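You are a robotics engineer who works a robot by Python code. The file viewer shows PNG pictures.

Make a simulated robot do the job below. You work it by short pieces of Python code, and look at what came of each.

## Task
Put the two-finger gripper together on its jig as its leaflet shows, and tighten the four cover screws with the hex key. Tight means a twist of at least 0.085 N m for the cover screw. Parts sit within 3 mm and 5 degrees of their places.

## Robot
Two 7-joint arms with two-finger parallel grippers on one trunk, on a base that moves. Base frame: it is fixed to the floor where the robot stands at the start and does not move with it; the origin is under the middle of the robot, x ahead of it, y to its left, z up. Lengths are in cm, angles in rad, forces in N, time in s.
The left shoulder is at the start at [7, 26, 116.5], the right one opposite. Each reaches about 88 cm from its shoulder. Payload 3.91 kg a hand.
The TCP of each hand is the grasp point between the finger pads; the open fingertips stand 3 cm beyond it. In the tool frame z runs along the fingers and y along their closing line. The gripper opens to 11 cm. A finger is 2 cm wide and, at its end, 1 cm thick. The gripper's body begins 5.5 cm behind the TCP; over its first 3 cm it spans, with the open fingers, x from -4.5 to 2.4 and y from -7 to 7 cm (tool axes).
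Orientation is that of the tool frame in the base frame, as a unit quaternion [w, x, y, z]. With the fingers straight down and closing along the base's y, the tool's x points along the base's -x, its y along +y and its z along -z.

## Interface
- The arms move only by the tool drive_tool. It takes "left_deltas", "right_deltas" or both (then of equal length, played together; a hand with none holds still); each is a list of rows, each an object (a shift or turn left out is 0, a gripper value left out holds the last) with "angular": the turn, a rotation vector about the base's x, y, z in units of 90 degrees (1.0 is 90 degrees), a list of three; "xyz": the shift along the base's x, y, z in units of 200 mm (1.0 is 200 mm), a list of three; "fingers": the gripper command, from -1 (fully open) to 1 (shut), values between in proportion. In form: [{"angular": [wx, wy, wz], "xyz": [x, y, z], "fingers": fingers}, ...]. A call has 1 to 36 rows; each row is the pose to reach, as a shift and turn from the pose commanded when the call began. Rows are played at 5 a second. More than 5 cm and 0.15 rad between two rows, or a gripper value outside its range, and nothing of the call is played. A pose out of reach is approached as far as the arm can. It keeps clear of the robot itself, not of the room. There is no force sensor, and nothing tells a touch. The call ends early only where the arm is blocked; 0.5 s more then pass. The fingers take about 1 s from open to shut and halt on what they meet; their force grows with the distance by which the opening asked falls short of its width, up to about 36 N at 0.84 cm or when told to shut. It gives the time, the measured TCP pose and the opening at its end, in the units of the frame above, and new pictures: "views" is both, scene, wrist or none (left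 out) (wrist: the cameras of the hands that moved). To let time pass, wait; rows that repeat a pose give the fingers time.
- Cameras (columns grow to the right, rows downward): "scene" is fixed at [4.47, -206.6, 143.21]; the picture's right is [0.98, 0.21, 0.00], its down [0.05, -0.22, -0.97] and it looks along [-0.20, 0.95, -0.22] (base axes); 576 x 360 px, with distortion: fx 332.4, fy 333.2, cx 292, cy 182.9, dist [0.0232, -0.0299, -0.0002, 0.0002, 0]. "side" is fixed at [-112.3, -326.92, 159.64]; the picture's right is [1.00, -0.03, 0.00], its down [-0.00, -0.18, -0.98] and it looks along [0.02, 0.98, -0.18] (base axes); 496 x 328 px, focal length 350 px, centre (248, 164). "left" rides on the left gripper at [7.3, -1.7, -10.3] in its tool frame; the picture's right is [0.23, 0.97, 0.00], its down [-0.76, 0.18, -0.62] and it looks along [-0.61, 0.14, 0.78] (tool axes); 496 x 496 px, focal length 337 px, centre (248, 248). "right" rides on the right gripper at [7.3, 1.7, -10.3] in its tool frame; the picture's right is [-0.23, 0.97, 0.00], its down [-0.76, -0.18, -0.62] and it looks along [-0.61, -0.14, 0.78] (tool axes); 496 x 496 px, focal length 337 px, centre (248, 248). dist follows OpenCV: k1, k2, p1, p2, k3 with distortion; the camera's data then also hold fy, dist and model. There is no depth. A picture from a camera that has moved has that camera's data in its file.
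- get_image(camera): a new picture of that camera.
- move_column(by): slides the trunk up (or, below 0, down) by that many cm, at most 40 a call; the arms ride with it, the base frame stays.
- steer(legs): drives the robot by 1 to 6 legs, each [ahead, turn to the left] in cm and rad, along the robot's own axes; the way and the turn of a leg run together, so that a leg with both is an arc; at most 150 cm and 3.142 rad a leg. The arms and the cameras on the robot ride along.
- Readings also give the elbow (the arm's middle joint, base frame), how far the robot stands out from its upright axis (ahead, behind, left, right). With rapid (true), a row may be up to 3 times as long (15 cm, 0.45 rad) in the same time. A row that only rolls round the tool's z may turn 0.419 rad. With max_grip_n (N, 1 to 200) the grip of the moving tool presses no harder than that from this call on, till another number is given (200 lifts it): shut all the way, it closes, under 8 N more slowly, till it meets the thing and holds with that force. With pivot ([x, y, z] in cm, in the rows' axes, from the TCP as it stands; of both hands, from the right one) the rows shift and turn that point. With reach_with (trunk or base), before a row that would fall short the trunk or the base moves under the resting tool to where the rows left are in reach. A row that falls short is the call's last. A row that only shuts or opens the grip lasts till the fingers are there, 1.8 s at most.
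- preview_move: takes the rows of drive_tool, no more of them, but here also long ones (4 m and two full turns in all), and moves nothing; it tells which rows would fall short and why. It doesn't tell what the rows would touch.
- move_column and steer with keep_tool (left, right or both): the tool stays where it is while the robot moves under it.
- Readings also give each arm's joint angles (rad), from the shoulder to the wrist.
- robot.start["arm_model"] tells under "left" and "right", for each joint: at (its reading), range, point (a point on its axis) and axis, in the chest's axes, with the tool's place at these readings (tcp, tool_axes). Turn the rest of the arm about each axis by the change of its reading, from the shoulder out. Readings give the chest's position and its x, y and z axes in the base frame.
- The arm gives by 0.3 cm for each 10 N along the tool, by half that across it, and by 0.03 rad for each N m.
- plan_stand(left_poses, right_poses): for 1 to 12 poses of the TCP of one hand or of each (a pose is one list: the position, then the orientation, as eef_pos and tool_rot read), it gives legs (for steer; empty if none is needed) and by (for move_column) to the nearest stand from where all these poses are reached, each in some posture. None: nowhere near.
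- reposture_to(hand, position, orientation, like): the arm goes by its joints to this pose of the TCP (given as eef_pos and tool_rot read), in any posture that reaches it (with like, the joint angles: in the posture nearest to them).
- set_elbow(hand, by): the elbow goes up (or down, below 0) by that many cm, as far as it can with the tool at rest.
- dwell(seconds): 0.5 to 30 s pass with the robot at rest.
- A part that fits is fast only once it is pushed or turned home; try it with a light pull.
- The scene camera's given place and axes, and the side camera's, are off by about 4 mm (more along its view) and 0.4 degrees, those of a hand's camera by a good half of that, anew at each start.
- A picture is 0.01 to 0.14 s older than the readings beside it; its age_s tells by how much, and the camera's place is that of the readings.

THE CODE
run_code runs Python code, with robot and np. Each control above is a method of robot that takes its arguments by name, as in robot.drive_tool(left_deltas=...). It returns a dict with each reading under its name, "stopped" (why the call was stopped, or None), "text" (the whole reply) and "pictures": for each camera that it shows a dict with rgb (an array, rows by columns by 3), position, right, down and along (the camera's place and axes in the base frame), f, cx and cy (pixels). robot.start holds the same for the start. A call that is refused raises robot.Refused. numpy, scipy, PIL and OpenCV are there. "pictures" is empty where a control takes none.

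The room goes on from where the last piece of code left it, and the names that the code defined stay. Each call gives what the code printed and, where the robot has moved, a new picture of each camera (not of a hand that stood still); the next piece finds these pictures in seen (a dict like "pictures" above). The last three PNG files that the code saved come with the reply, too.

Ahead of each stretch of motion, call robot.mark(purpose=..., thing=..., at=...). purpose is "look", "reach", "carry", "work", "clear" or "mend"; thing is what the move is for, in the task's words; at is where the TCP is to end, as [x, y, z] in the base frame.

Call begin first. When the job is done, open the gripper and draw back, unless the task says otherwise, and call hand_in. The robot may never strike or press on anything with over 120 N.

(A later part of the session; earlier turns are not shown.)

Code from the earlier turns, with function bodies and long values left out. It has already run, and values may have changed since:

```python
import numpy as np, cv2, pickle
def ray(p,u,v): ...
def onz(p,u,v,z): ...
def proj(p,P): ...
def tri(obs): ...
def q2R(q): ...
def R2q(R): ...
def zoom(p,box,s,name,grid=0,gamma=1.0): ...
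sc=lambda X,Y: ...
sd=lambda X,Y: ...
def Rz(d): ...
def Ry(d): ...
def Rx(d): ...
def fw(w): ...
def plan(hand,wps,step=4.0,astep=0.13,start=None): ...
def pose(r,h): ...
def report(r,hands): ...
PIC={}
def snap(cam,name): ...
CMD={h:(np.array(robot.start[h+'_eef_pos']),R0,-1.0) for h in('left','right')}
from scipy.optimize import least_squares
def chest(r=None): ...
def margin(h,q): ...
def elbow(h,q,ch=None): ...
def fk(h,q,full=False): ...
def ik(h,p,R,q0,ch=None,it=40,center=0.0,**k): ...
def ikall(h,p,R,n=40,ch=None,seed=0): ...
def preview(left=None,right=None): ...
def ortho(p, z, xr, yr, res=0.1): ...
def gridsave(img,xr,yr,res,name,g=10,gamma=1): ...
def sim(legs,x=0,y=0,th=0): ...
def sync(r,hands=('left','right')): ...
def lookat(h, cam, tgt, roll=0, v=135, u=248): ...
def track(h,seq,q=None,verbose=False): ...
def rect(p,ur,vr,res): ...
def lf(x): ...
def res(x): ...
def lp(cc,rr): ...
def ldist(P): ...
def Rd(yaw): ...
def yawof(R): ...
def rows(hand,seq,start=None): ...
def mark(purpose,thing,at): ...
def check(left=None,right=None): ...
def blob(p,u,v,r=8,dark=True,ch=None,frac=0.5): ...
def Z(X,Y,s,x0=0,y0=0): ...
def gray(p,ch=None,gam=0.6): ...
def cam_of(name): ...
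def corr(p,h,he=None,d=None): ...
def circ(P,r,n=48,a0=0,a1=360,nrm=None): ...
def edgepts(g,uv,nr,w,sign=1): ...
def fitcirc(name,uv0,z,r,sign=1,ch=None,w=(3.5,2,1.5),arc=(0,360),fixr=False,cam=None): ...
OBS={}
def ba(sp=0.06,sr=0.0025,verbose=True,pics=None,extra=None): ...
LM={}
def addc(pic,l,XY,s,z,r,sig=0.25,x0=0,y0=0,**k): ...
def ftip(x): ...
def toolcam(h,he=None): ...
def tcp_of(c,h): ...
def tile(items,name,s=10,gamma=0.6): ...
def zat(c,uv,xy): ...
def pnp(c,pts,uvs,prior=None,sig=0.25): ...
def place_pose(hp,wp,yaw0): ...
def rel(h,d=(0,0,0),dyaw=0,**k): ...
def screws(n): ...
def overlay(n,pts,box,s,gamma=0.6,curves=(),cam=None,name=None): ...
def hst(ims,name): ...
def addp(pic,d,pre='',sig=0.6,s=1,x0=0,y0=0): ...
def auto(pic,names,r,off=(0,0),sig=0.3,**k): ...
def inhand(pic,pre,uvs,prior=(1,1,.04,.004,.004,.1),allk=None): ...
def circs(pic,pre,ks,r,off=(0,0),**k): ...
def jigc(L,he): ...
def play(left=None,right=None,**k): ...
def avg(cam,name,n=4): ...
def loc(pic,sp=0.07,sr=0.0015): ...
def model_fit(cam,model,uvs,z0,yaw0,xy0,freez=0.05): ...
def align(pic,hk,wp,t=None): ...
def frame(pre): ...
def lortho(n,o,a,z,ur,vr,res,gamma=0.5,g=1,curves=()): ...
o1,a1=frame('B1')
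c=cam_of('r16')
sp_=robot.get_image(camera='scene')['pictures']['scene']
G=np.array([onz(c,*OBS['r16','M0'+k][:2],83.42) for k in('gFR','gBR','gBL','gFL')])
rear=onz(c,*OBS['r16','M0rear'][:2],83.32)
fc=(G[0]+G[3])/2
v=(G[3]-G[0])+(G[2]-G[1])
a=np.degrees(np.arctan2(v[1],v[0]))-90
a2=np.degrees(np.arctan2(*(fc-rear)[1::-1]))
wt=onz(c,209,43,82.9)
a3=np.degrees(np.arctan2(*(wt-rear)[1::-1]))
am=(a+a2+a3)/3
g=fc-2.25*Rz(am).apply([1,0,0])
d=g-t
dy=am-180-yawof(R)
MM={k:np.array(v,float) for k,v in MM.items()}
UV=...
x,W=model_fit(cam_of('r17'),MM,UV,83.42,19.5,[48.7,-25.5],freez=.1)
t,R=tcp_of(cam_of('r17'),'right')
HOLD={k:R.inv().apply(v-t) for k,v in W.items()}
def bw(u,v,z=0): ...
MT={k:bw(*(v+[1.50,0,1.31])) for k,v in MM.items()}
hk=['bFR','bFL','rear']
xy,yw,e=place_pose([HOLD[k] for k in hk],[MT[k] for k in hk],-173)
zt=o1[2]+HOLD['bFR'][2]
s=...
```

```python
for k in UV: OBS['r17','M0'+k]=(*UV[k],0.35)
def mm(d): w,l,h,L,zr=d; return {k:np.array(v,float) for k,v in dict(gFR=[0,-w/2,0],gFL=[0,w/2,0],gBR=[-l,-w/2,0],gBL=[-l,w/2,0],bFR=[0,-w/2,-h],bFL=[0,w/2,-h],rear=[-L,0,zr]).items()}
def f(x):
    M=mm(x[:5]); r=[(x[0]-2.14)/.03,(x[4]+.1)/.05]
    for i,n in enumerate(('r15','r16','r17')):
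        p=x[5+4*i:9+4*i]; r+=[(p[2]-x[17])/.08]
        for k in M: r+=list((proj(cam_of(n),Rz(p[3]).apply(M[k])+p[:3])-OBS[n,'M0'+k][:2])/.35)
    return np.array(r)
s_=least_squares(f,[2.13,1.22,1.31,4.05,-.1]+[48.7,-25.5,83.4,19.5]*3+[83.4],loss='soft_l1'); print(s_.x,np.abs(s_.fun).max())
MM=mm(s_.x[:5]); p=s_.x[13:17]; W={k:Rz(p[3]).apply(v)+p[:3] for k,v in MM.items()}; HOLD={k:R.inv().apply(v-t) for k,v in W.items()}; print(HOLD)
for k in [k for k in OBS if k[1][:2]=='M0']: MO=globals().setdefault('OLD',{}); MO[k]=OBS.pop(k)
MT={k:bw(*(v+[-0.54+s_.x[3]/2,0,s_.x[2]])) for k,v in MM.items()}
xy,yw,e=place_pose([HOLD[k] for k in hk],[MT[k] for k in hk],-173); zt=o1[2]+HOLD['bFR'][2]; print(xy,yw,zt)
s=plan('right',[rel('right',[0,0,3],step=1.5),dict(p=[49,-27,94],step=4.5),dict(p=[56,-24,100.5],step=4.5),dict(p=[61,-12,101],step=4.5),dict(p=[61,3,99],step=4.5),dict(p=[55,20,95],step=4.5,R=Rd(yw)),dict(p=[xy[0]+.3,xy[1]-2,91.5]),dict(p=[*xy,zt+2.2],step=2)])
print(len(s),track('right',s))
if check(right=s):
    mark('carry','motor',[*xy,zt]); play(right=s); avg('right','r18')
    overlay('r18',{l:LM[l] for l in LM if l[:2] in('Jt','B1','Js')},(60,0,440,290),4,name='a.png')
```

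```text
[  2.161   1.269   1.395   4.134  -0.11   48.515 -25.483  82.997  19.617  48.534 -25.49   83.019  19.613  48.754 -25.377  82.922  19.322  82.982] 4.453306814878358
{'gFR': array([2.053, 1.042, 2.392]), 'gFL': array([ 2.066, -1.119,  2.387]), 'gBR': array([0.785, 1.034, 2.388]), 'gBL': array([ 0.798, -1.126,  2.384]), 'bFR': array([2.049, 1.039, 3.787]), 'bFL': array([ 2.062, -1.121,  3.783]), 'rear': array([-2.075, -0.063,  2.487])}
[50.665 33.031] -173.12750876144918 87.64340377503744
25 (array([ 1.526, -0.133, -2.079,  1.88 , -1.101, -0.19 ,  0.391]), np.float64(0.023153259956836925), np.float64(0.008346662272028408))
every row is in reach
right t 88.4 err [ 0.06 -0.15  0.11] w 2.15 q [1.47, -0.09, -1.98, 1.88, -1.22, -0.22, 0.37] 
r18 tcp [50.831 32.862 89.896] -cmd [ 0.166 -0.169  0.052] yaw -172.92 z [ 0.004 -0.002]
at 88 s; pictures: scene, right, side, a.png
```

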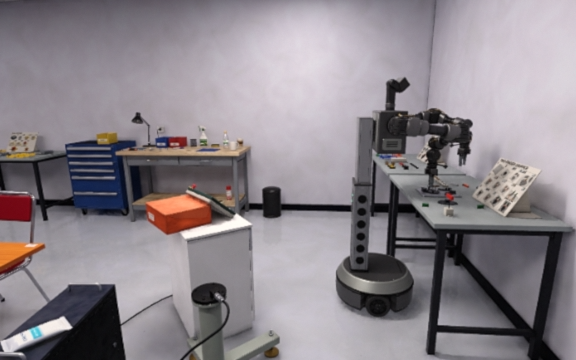

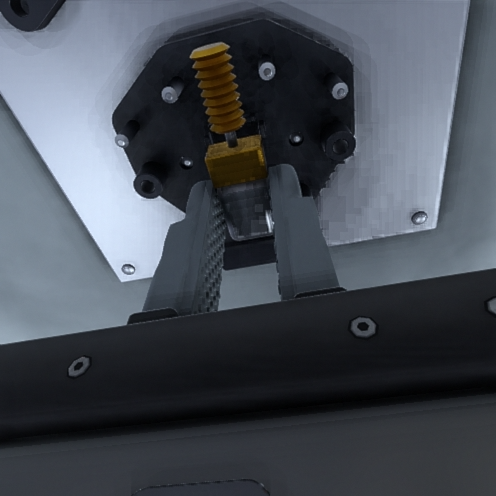

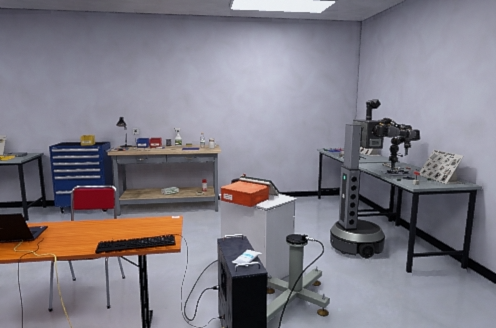

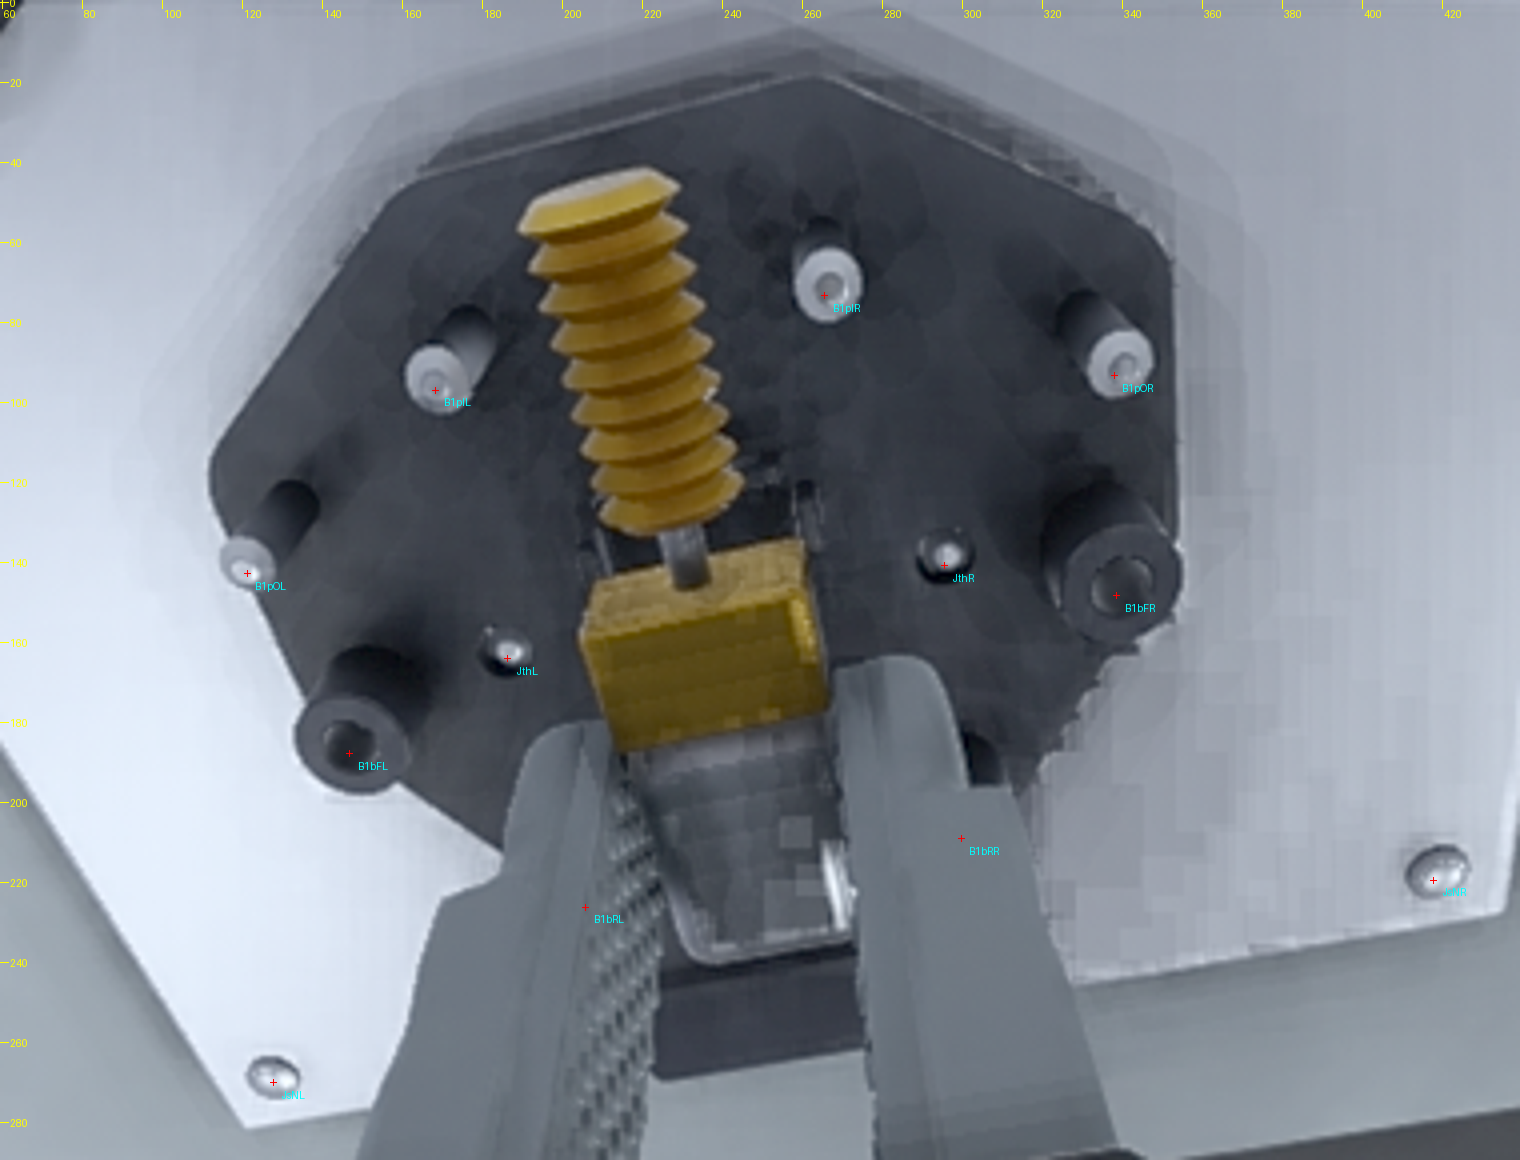

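```python
addp('r18',{'B1pIL':(438,379),'B1pIR':(828,285),'B1pOR':(1121,364),'B1pOL':(247,563),'JthL':(508,650),'JthR':(948,555),'B1bFL':(352,746),'B1bFR':(1121,586),'JsNL':(274,1077),'JsNR':(1438,872)},'',0.35,4,60,0); loc('r18')
tc=toolcam('right')
UV18={k:np.array(Z(*XY,4,60,0)) for k,XY in dict(gFR=(808,584),gBR=(830,707),gBL=(619,752),gFL=(579,636),bFR=(802,538),bFL=(597,581),rear=(778,948)).items()}
print({k:UV18[k]-UV[k] for k in UV})
for zb in (3.2,3.3,3.5):
    P={k:onz(tc,*(UV[k]+UV18[k])/2,zb if k[0]=='b' else zb-1.33+(0.1 if k=='rear' else 0)) for k in UV}; print(zb,{k:v[:2].round(2).tolist() for k,v in P.items()})
```

```text
loc r18 [-0.097  0.048  0.007] [-0.    0.02 -0.01] res {'B1pIL': 0.16, 'B1pIR': 0.47, 'B1pOR': 0.42, 'B1pOL': 0.32, 'JthL': 0.37, 'JthR': 0.37, 'B1bFL': 0.28, 'B1bFR': 0.08, 'JsNL': 0.06, 'JsNR': 0.31} tcp [50.734 32.91  89.903] -cmd [ 0.069 -0.12   0.059]
{'gFR': array([ 1.425, -2.975]), 'gBR': array([-0.875, -1.225]), 'gBL': array([-0.625, -0.775]), 'gFL': array([-0.225, -0.975]), 'bFR': array([ 0.925, -0.675]), 'bFL': array([ 0.075, -0.125]), 'rear': array([-0.475,  0.425])}
3.2 {'gFR': [2.28, 1.1], 'gBR': [1.07, 1.11], 'gBL': [1.06, -1.0], 'gFL': [2.3, -1.03], 'bFR': [2.27, 1.08], 'bFL': [2.3, -0.99], 'rear': [-1.67, 0.0]}
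3.3 {'gFR': [2.24, 1.09], 'gBR': [1.02, 1.11], 'gBL': [1.01, -1.02], 'gFL': [2.26, -1.05], 'bFR': [2.23, 1.08], 'bFL': [2.27, -1.01], 'rear': [-1.74, -0.01]}
3.5 {'gFR': [2.16, 1.08], 'gBR': [0.92, 1.1], 'gBL': [0.91, -1.07], 'gFL': [2.18, -1.1], 'bFR': [2.16, 1.07], 'bFL': [2.2, -1.05], 'rear': [-1.88, -0.04]}
at 88 s; pictures: none, as the robot has not moved
```

```python
HOLD=dict(fR=np.array([2.25,1.09,3.3]),fL=np.array([2.25,-1.03,3.3]),r=np.array([-1.83,0.02,3.3]))
MT=[bw(1.50,-1.06),bw(1.50,1.06),bw(-2.58,0)]
d,dy,H=align('r18',['fR','fL','r'],MT); dz=o1[2]+0.68-H[:,2].mean(); print(dz)
play(right=plan('right',[rel('right',[*d,dz],dy,step=1.2)])); avg('right','r19')
def walls(z=0.42):
    out=[]
    for u0,u1,v0,v1 in[(1.62,1.86,.52,1.04),(1.62,1.86,-1.04,-.52),(.85,1.45,1.17,1.42),(.85,1.45,-1.42,-1.17)]:
        out.append([bw(u,v,z) for u,v in[(u0,v0),(u1,v0),(u1,v1),(u0,v1),(u0,v0)]])
    return out
overlay('r19',{l:LM[l] for l in LM if l[:2] in('Jt','B1','Js')},(80,40,420,260),4,gamma=.5,name='a.png',curves=walls());
```

```text
held [[53.114, 32.097, 86.614], [52.853, 34.201, 86.608], [48.933, 32.657, 86.596]] shift [-0.31  0.18] dyaw -0.39 res 0.002
-2.0696996687846507
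right t 89.2 err [ 0.04 -0.11  0.08] w 2.09 q [1.42, -0.1, -2.0, 1.84, -1.2, -0.25, 0.35] 
r19 tcp [50.364 33.097 87.848] -cmd [ 0.01  -0.114  0.075] yaw -173.47 z [-0.    -0.002]
at 89 s; pictures: scene, right, side, a.png
```

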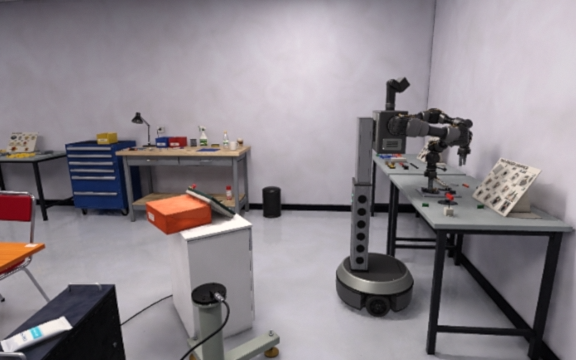

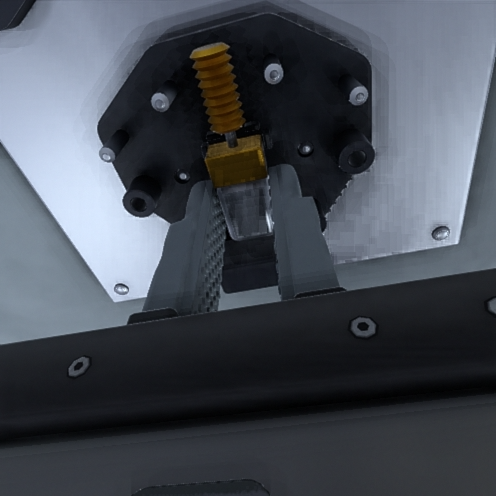

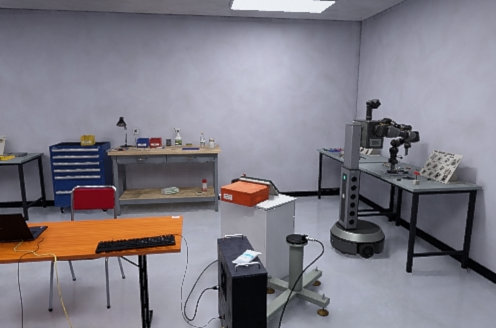

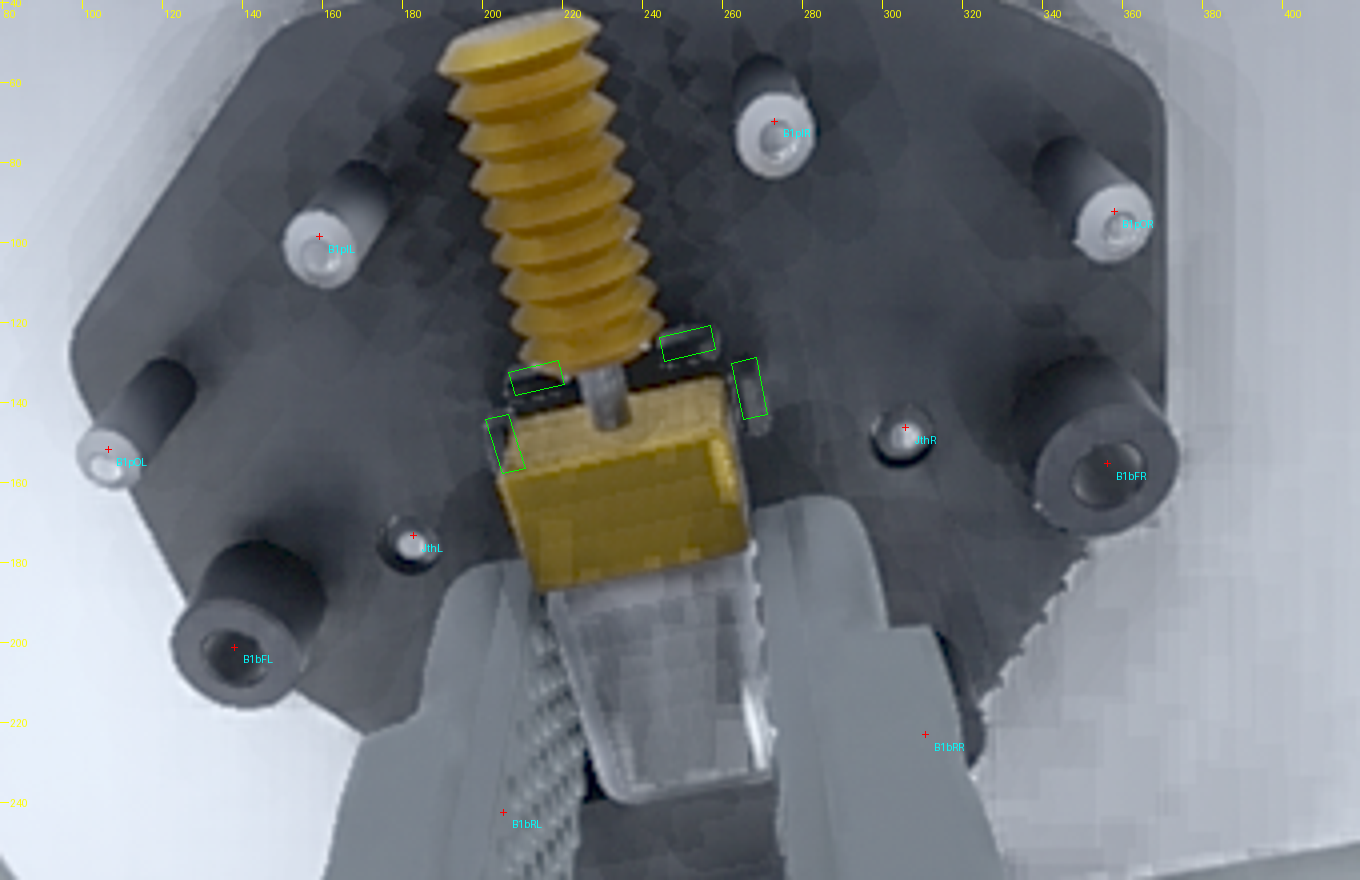

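```python
addp('r19',{'B1pIL':(324,249),'B1pIR':(776,135),'B1pOR':(1115,223),'B1pOL':(108,458),'JthL':(412,545),'JthR':(906,439),'B1bFL':(237,656),'B1bFR':(1107,474)},'',0.35,4,80,40); loc('r19')
d,dy,H=align('r19',['fR','fL','r'],MT); dz=o1[2]-H[:,2].mean(); print(dz)
play(right=plan('right',[rel('right',[*d,-0.08],dy),rel('right',[*d,dz-0.15],dy,step=0.25,hold=1)])); avg('right','r20')
overlay('r20',{l:LM[l] for l in LM if l[:2] in('Jt','B1','Js')},(80,40,420,260),4,gamma=.5,name='a.png');
```

```text
loc r19 [ 0.09   0.002 -0.043] [-0.   -0.01  0.02] res {'B1pIL': 0.61, 'B1pIR': 0.24, 'B1pOR': 0.36, 'B1pOL': 0.74, 'JthL': 0.54, 'JthR': 0.51, 'B1bFL': 0.28, 'B1bFR': 0.24} tcp [50.454 33.099 87.805] -cmd [ 0.1   -0.112  0.032]
held [[52.814, 32.265, 84.508], [52.572, 34.371, 84.503], [48.639, 32.863, 84.506]] shift [-0.018 -0.009] dyaw 0.13 res 0.002
-0.6489063396358716
right t 90.4 err [ 0.12 -0.07  0.63] w 2.14 q [1.42, -0.1, -2.01, 1.83, -1.2, -0.25, 0.34] 
r20 tcp [50.46  33.161 87.497] -cmd [ 0.123 -0.04   0.522] yaw -173.46 z [ 0.002 -0.002]
at 90 s; pictures: scene, side, a.png
```

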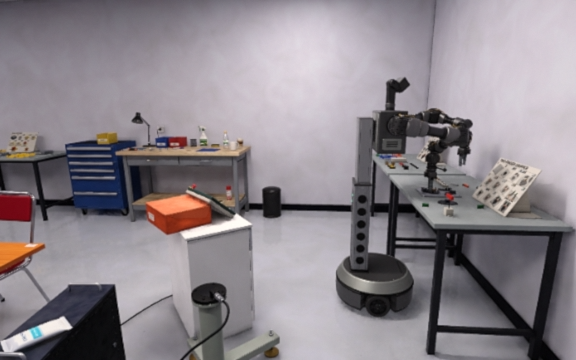

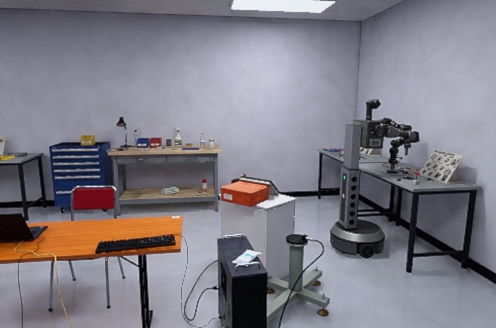

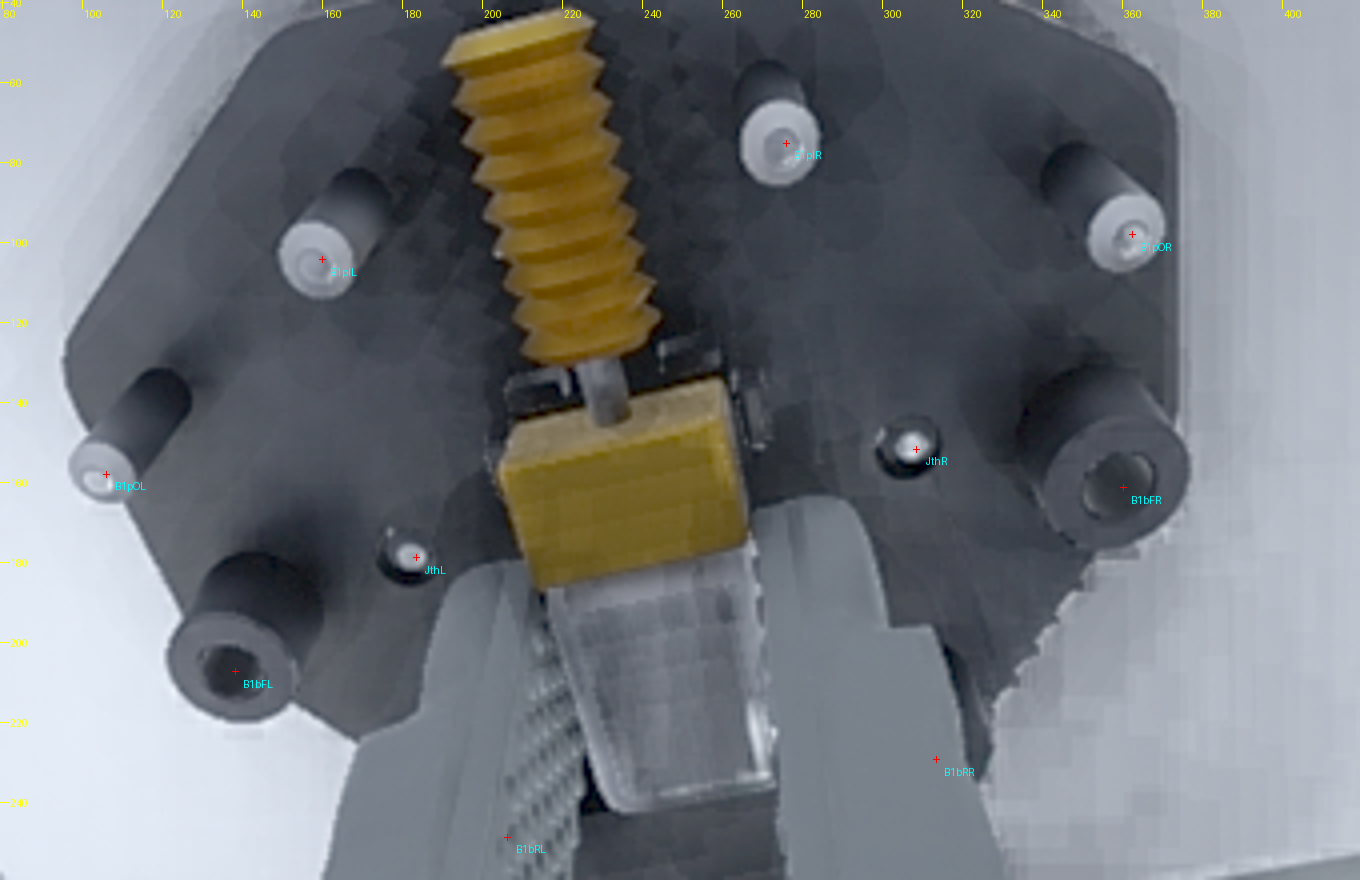

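```python
addp('r20',{'B1pIL':(318,260),'B1pIR':(780,142),'B1pOR':(1126,232),'B1pOL':(102,470),'JthL':(410,556),'JthR':(913,447),'B1bFL':(232,671),'B1bFR':(1119,485)},'',0.35,4,80,40); loc('r20')
def bl(P): return Rz(-a1).apply(np.array(P)-o1)
c=cam_of('r20')
for z in (0.3,0.42): print([bl(onz(c,*Z(*XY,4,80,40),o1[2]+z)) for XY in[(720,379),(513,424)]])
print('top',[bl(onz(c,*Z(*XY,4,80,40),o1[2]+1.65)) for XY in[(727,418),(498,466),(750,540),(535,590)]],bl(onz(c,*Z(695,800,4,80,40),o1[2]+1.7)))
hst([overlay(n,{},(195,110,280,165),9,gamma=.4,curves=walls()) for n in('r19','r20')],'a.png')
```

```text
loc r20 [-0.011 -0.038  0.018] [-0.    0.   -0.01] res {'B1pIL': 0.59, 'B1pIR': 0.25, 'B1pOR': 0.24, 'B1pOL': 0.61, 'JthL': 0.61, 'JthR': 0.23, 'B1bFL': 0.34, 'B1bFR': 0.3} tcp [50.449 33.123 87.515] -cmd [ 0.113 -0.078  0.54 ]
[array([ 1.481, -1.019,  0.3  ]), array([1.501, 1.125, 0.3  ])]
[array([ 1.524, -1.024,  0.42 ]), array([1.544, 1.1  , 0.42 ])]
top [array([ 1.601, -1.072,  1.65 ]), array([1.629, 1.099, 1.65 ]), array([ 0.366, -1.047,  1.65 ]), array([0.313, 1.132, 1.65 ])] [-2.55   0.138  1.7  ]
at 90 s; pictures: a.png
```

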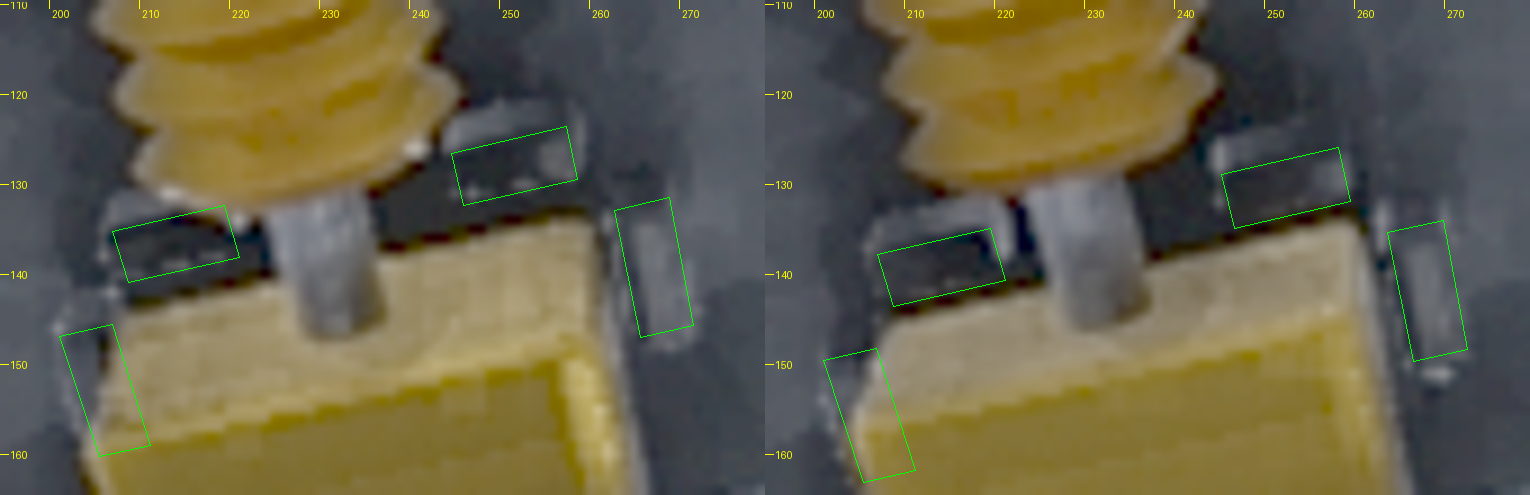

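```python
mark('mend','motor',CMD['right'][0]+[0.15,0,0.2])
u=Rz(a1).apply([1,0,0]); v=Rz(a1).apply([0,1,0])
play(right=plan('right',[rel('right',[0,0,0.45]),rel('right',u*0.17-v*0.03+[0,0,0.45],hold=1),rel('right',u*0.17-v*0.03+[0,0,-0.05],step=0.2,hold=1)])); avg('right','r21')
overlay('r21',{l:LM[l] for l in LM if l[:2] in('Jt','B1','Js')},(80,30,420,260),4,gamma=.5,name='a.png');
```

```text
right t 92.2 err [ 0.01 -0.13  0.38] w 2.14 q [1.41, -0.11, -2.01, 1.83, -1.2, -0.27, 0.34] 
r21 tcp [50.483 33.095 87.208] -cmd [-0.026 -0.095  0.283] yaw -173.50 z [ 0.012 -0.001]
at 92 s; pictures: scene, right, side, a.png
```

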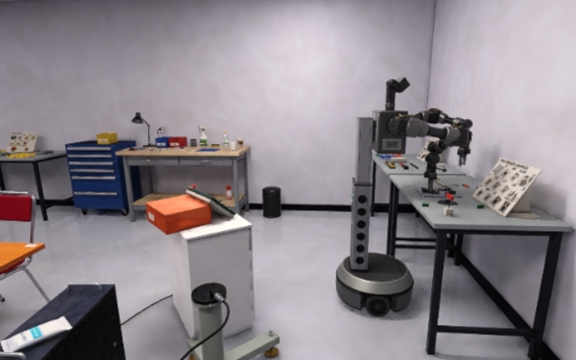

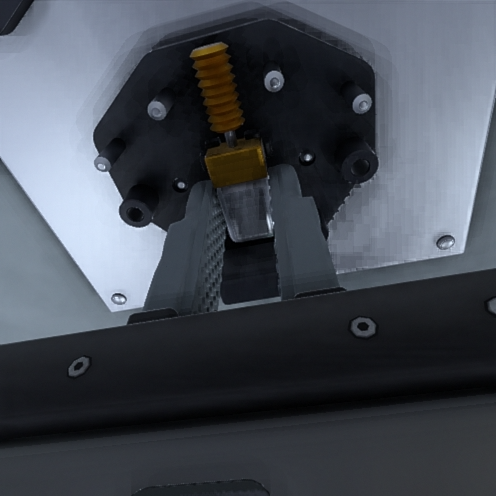

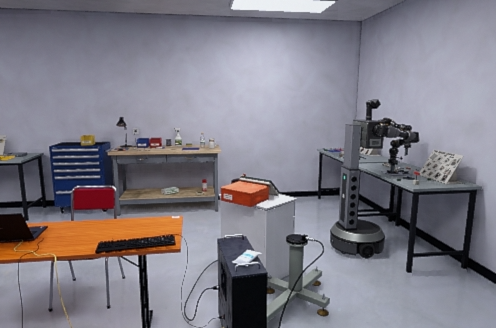

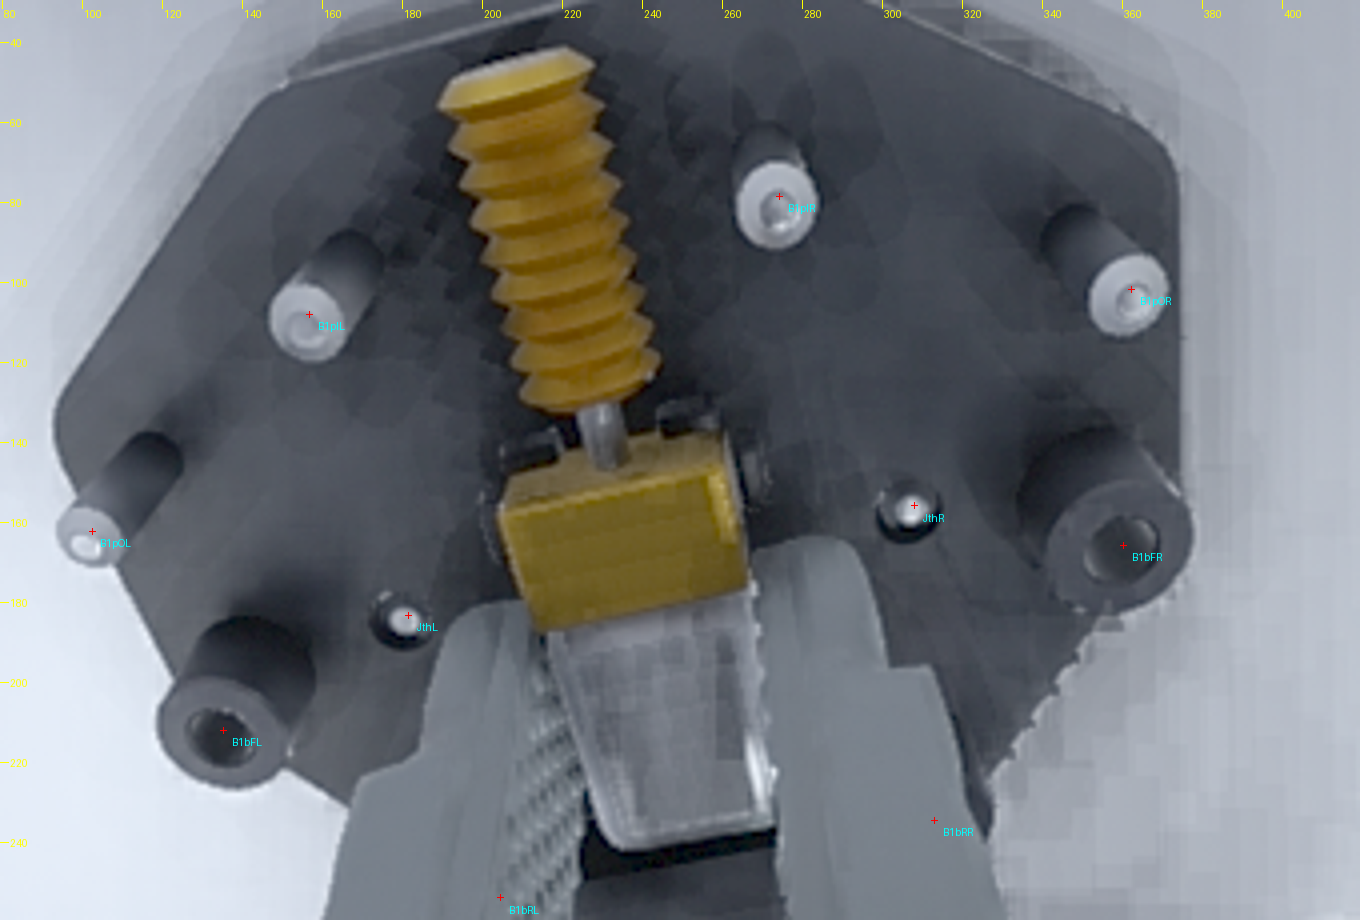

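```python
mark('work','motor',CMD['right'][0]+[0,0,0.2])
play(right=plan('right',[rel('right',-u*0.04+[0,0,-0.2],hold=1)]))
mark('clear','motor',[52,28,96])
play(right=plan('right',[rel('right',[0,0,0.3],w=3.2),dict(w=3.2),rel('right',[0,0,3],step=1.5),dict(p=[52.5,32,93])])); avg('right','r22')
overlay('r22',{l:LM[l] for l in LM if l[:2] in('Jt','B1','Js','A1','F1')},(80,0,400,230),4,gamma=.5,name='a.png');
```

```text
right t 92.7 err [ 0.05 -0.13  0.57] w 2.14 q [1.41, -0.11, -2.01, 1.83, -1.2, -0.27, 0.34] 
right t 95.0 err [-0.15 -0.27 -0.07] w 3.21 q [1.57, -0.05, -1.96, 1.94, -1.22, -0.14, 0.39] 
r22 tcp [52.52  31.804 92.864] -cmd [ 0.02  -0.196 -0.136] yaw -173.47 z [ 0.004 -0.003]
at 95 s; pictures: scene, right, side, a.png
```

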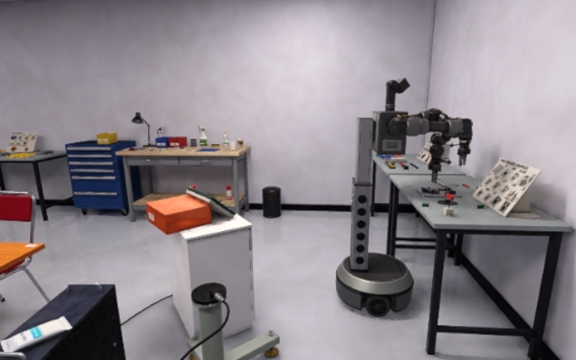

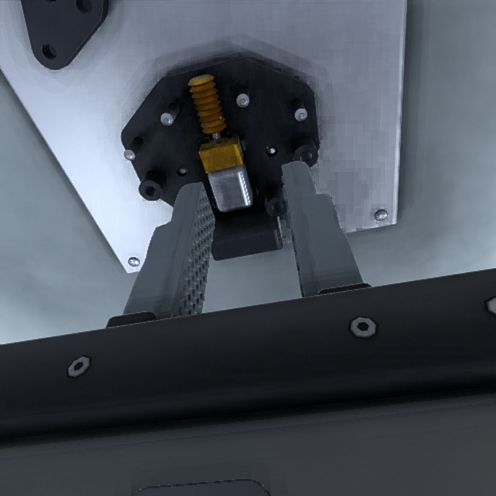

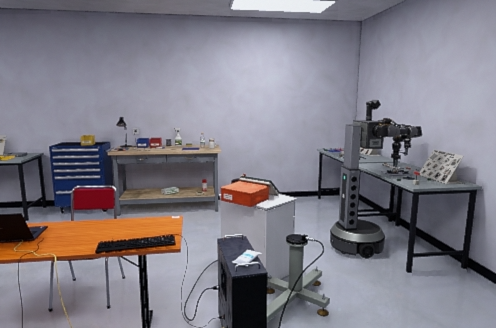

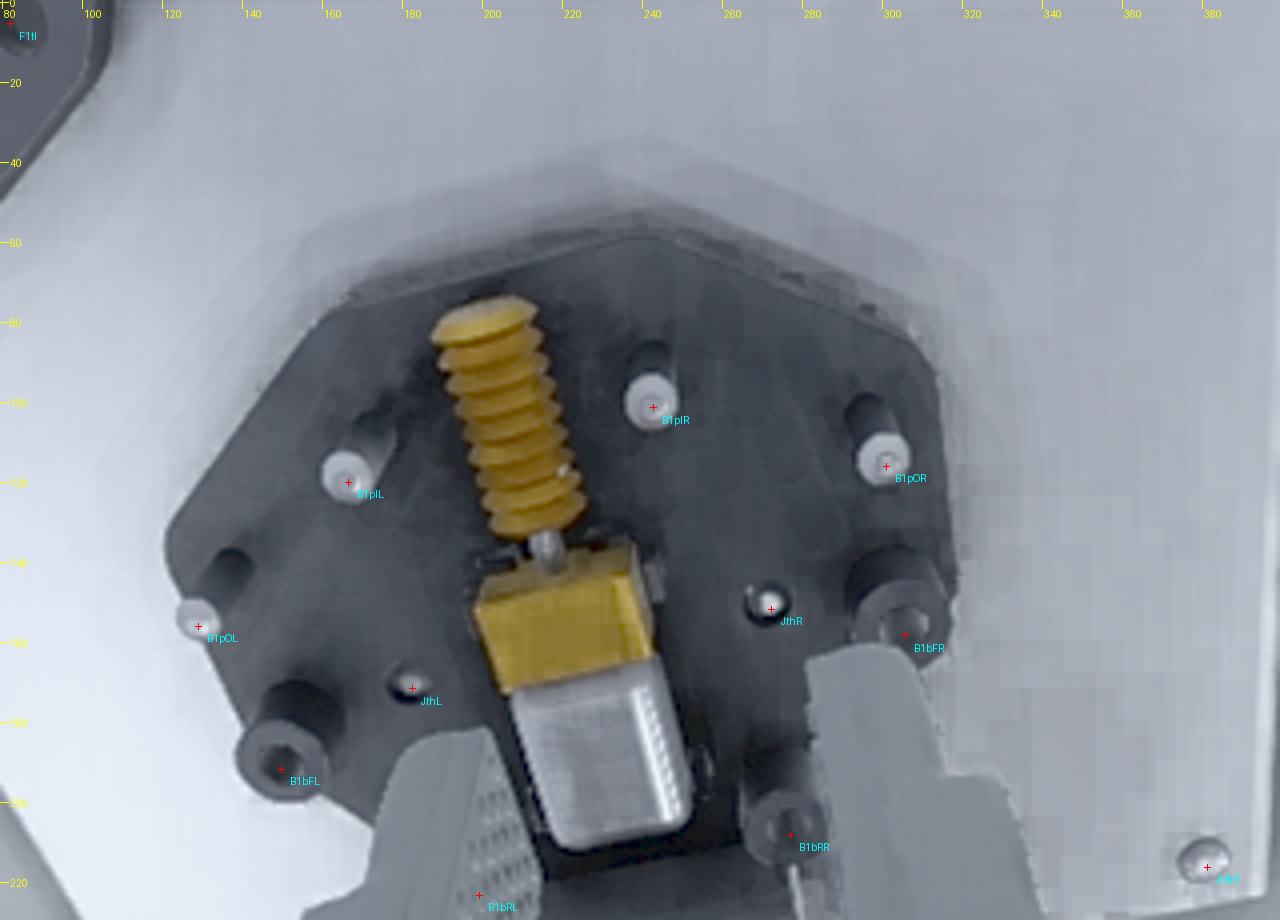

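```python
addp('r22',{'B1pIL':(347,476),'B1pIR':(651,401),'B1pOR':(883,459),'B1pOL':(197,619),'JthL':(411,684),'JthR':(770,603),'B1bFL':(283,761),'JsNR':(1205,860)},'',0.35,4,80,0); loc('r22')
c=cam_of('r22'); print('top',[bl(onz(c,*Z(*XY,4,80,0),o1[2]+1.33)) for XY in[(638,570),(474,607),(657,655),(503,694)]],bl(onz(c,*Z(625,840,4,80,0),o1[2]+1.25)),bl(onz(c,*Z(485,316,4,80,0),o1[2]+.9)))
tgL=[[80.5,58.5,85.2],[89,37,85.2],[86.7,50.7,85.2],[73,61,85.2],[58,30.7,87],[57,28,87],[57,28,92],[59.7,27,88],[62,81,88],[64,55,88],[48.7,30.3,88.5],[51.7,28.6,88.5]]
qL=np.array([1.5,0.1,-1.95,1.5,-1.15,0,0.])
c0,A0=chest()
for fwd,th,dz in[(0,0,0),(10,0,-4),(12,0,0),(12,0,-6),(8,-8,0),(8,-8,-6),(5,-15,-3),(10,-10,0)]:
    A=Rz(th).as_matrix()@A0; cc=c0+A[:,0]*fwd+[0,0,dz]; o=[]
    for p in tgL:
        q,e=ik('left',p,Rd(186+th),qL,(cc,A),it=30,center=0.01); q,e=ik('left',p,Rd(186+th),q,(cc,A)); o.append('%.2f'%margin('left',q) if e<.1 else ' -- ')
    print(fwd,th,dz,' '.join(o))
```

```text
loc r22 [-0.05  -0.016  0.1  ] [ 0.    0.01 -0.02] res {'B1pIL': 0.18, 'B1pIR': 0.11, 'B1pOR': 0.19, 'B1pOL': 0.21, 'JthL': 0.4, 'JthR': 0.14, 'B1bFL': 0.65, 'JsNR': 0.29} tcp [52.47  31.788 92.964] -cmd [-0.03  -0.212 -0.036]
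top [array([ 1.606, -1.222,  1.33 ]), array([1.607, 1.088, 1.33 ]), array([ 0.366, -1.19 ,  1.33 ]), array([0.284, 1.089, 1.33 ])] [-2.516  0.005  1.25 ] [ 4.968 -0.106  0.9  ]
0 0 0 0.14  --   --  0.42 0.27 0.20 0.20 0.18 0.41 0.41 0.22 0.20
10 0 -4 0.40  --  0.38 0.40 0.19 0.13 0.13 0.13 0.33 0.38 0.03 0.06
12 0 0 0.42 0.03 0.40 0.42 0.18 0.11 0.10 0.11 0.39 0.38 0.02 0.03
12 0 -6 0.40 0.12 0.38 0.39 0.17 0.09 0.10 0.10 0.29 0.29 0.02 0.02
8 -8 0 0.43 0.22 0.41 0.42 0.35 0.28 0.27 0.29 0.40 0.38 0.18 0.21
8 -8 -6 0.39 0.33 0.38 0.38 0.34 0.27 0.27 0.28 0.25 0.30 0.16 0.20
5 -15 -3 0.40 0.39 0.40 0.39 0.39 0.39 0.39 0.40 0.33 0.35 0.21 0.32
10 -10 0 0.43 0.39 0.42 0.42 0.36 0.29 0.27 0.30 0.42 0.33 0.16 0.20
at 95 s; pictures: none, as the robot has not moved
```

```python
mark('clear','motor',[62,12,100])
play(right=plan('right',[dict(p=[62,12,100])],step=4.5))
mark('reach','gear link',[89.5,37.5,86])
r=robot.steer(legs=[[7,-0.24]]); LAST=r
def resync(hands=('left','right')):
    for h in hands:
        p,R=pose(LAST,h); CMD[h]=(p,Rd(yawof(R)),CMD[h][2]); print(h,p,yawof(R),R.apply([0,0,1]))
resync(); print(r['robot x, y, heading'],r['stopped'])
avg('left','l17'); avg('right','r23')
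xr=(75,105);yr=(20,65)
gridsave(ortho(cam_of('l17'),83.2,xr,yr,.05),xr,yr,.05,'b.png',5,0.8)
```

```text
right t 96.9 err [-0.03 -0.12  0.01] w 3.21 q [1.77, 0.55, -2.0, 2.1, -1.21, -0.02, -0.07] 
left [ 88.21  42.71 100.97] -48.774133435030656 [ 0.  0. -1.]
right [63.44  0.99 99.91] 172.8901588270574 [ 0.006 -0.    -1.   ]
[22.48, 28.71, -0.135] None
l17 tcp [ 88.349  42.783 100.843] -cmd [ 0.139  0.073 -0.127] yaw -48.76 z [-0.002  0.001]
r23 tcp [63.629  0.994 99.938] -cmd [0.189 0.004 0.028] yaw 172.71 z [ 0.005 -0.002]
at 99 s; pictures: scene, right, left, side, b.png
```

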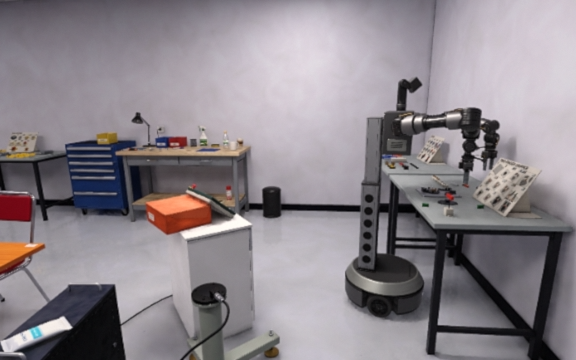

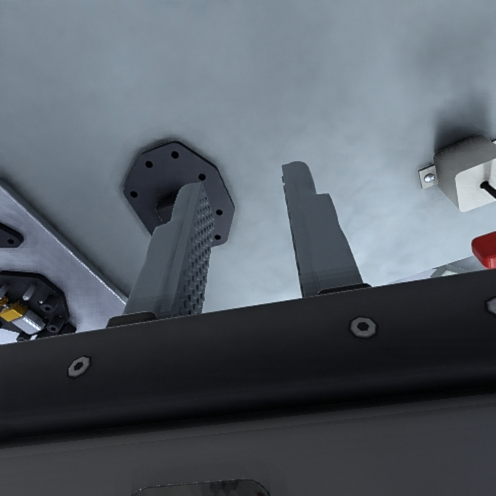

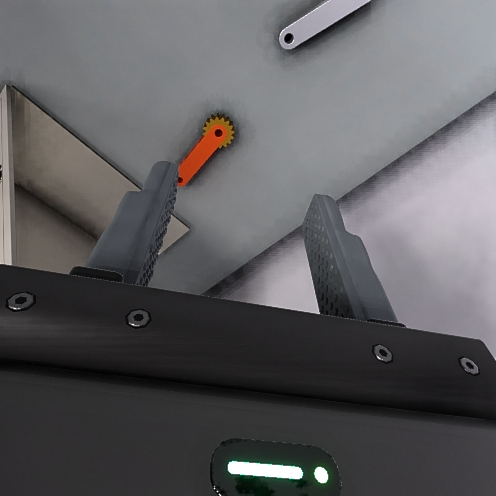

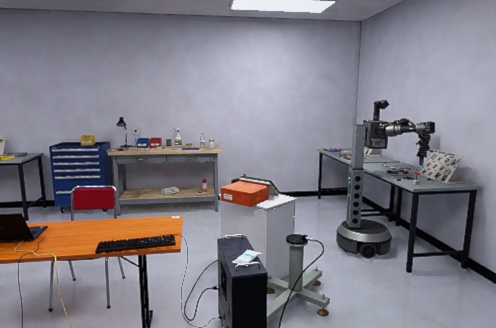

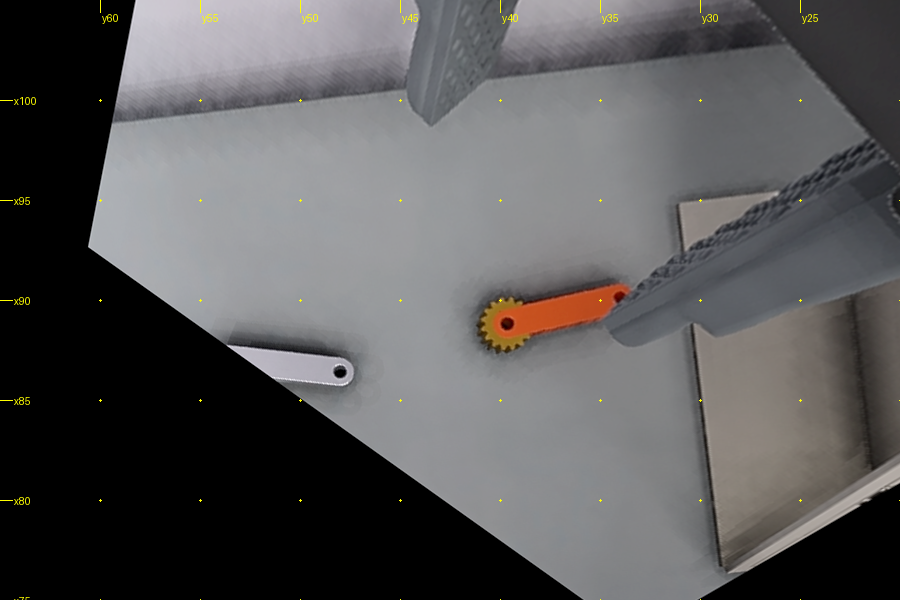

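```python
def fc(n,uv,z=83.3,r=.32,**k): return (cam_of(n),*fitcirc(n,uv,z,r,**k)[0])
print(tri([fc('l9',Z(118,400,3)),fc('l16',(191,238)),fc('l17',(289,38)),fc('r2',Z(887,299,2))]))
print(tri([fc('l9',Z(110,617,3)),fc('l16',(246,226.5)),fc('r2',Z(968,283,2))]))
print(tri([fc('l9',Z(572,861,3)),fc('l16',(247.5,82.5))]))
for n,uv in [('l17',(218,132)),('l16',(297,135)),('l16',(239,168.5)),('l16',(247.5,82.5)),('l16',(294,6))]:
    q=fitcirc(n,uv,83.3,.32,ch=[1,0,0]); print(n,q,onz(cam_of(n),*q[0],83.3))
qn=np.array(LAST['left_joint angles']); print(qn)
for p,ys in [([89.4,37.3,85.3],[283.5]),([57.9,30.9,87.2],[341.6,161.6]),([57.2,36.9,87.2],[391.6,31.6,211.6])]:
    for y in ys:
        q0=qn.copy(); q0[6]=np.clip(q0[6]+np.radians(y-311),-3,3); q,e=ik('left',p,Rd(y),q0,it=40,center=.01); q,e=ik('left',p,Rd(y),q); print(p,y,q,round(e,2),round(margin('left',q),2))
```

```text
(array([86.349, 48.007, 83.2  ]), [0.0586976028664833, 0.058197263704972205, 0.09302428307534293, 0.03970802387003189])
(array([86.906, 53.729, 83.262]), [0.04339557226897749, 0.00908776431250431, 0.042383192798494236])
(array([74.591, 58.882, 83.224]), [0.02216018851324319, 0.02216018851327875])
l17 (array([218.087, 132.68 ]), np.float64(0.3127351636286382), 0.012637299863671765, 48) [88.816 39.683 83.3  ]
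l16 (array([296.714, 135.477]), np.float64(0.32067901497258805), 0.09350458104474671, 48) [79.964 61.314 83.3  ]
l16 (array([238.957, 168.307]), np.float64(0.3126457418622047), 0.009040424267230625, 48) [80.898 55.634 83.3  ]
l16 (array([246.527,  82.882]), np.float64(0.3115370127054524), 0.09565157444801535, 48) [74.597 58.893 83.3  ]
l16 (array([293.881,   6.437]), np.float64(0.3107081770706084), 0.0888250785152603, 41) [71.347 63.676 83.3  ]
[ 1.703  0.319 -1.993  1.168 -1.267  0.264  1.721]
[89.4, 37.3, 85.3] 283.5 [ 1.392  0.026 -2.143  0.624 -1.064  0.338  1.113] 0.01 0.4
[57.9, 30.9, 87.2] 341.6 [ 1.158  0.235 -1.676  1.913 -1.446 -0.399  2.982] 3.28 0.02
[57.9, 30.9, 87.2] 161.6 [ 1.485  0.047 -2.129  2.026 -1.09  -0.315  0.172] 0.0 0.38
[57.2, 36.9, 87.2] 391.6 [ 0.332  0.532 -0.791  2.039 -1.446 -0.901  2.982] 11.84 0.02
[57.2, 36.9, 87.2] 31.6 [ 1.476  0.192 -2.165  2.167 -1.093 -0.409 -2.121] 0.0 0.35
[57.2, 36.9, 87.2] 211.6 [ 1.475  0.193 -2.163  2.166 -1.096 -0.409  1.02 ] 0.0 0.35
at 99 s; pictures: none, as the robot has not moved
```

```python
s=plan('left',[dict(p=[89.2,38.5,93],R=Rd(283.5),w=3.2),dict(p=[89.39,37.3,88.0],step=2.5)])
if check(left=s):
    play(left=s); avg('left','l18'); zoom(PIC['l18'],(150,60,350,260),5,'a.png',10,0.7)
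```

```text
every row is in reach
left t 100.6 err [ 0.1   0.02 -0.23] w 3.2 q [1.47, 0.06, -2.18, 0.76, -1.05, 0.35, 1.2] 
l18 tcp [89.408 37.43  87.874] -cmd [ 0.018  0.13  -0.126] yaw -76.26 z [-0.002  0.005]
at 101 s; pictures: scene, left, side, a.png
```

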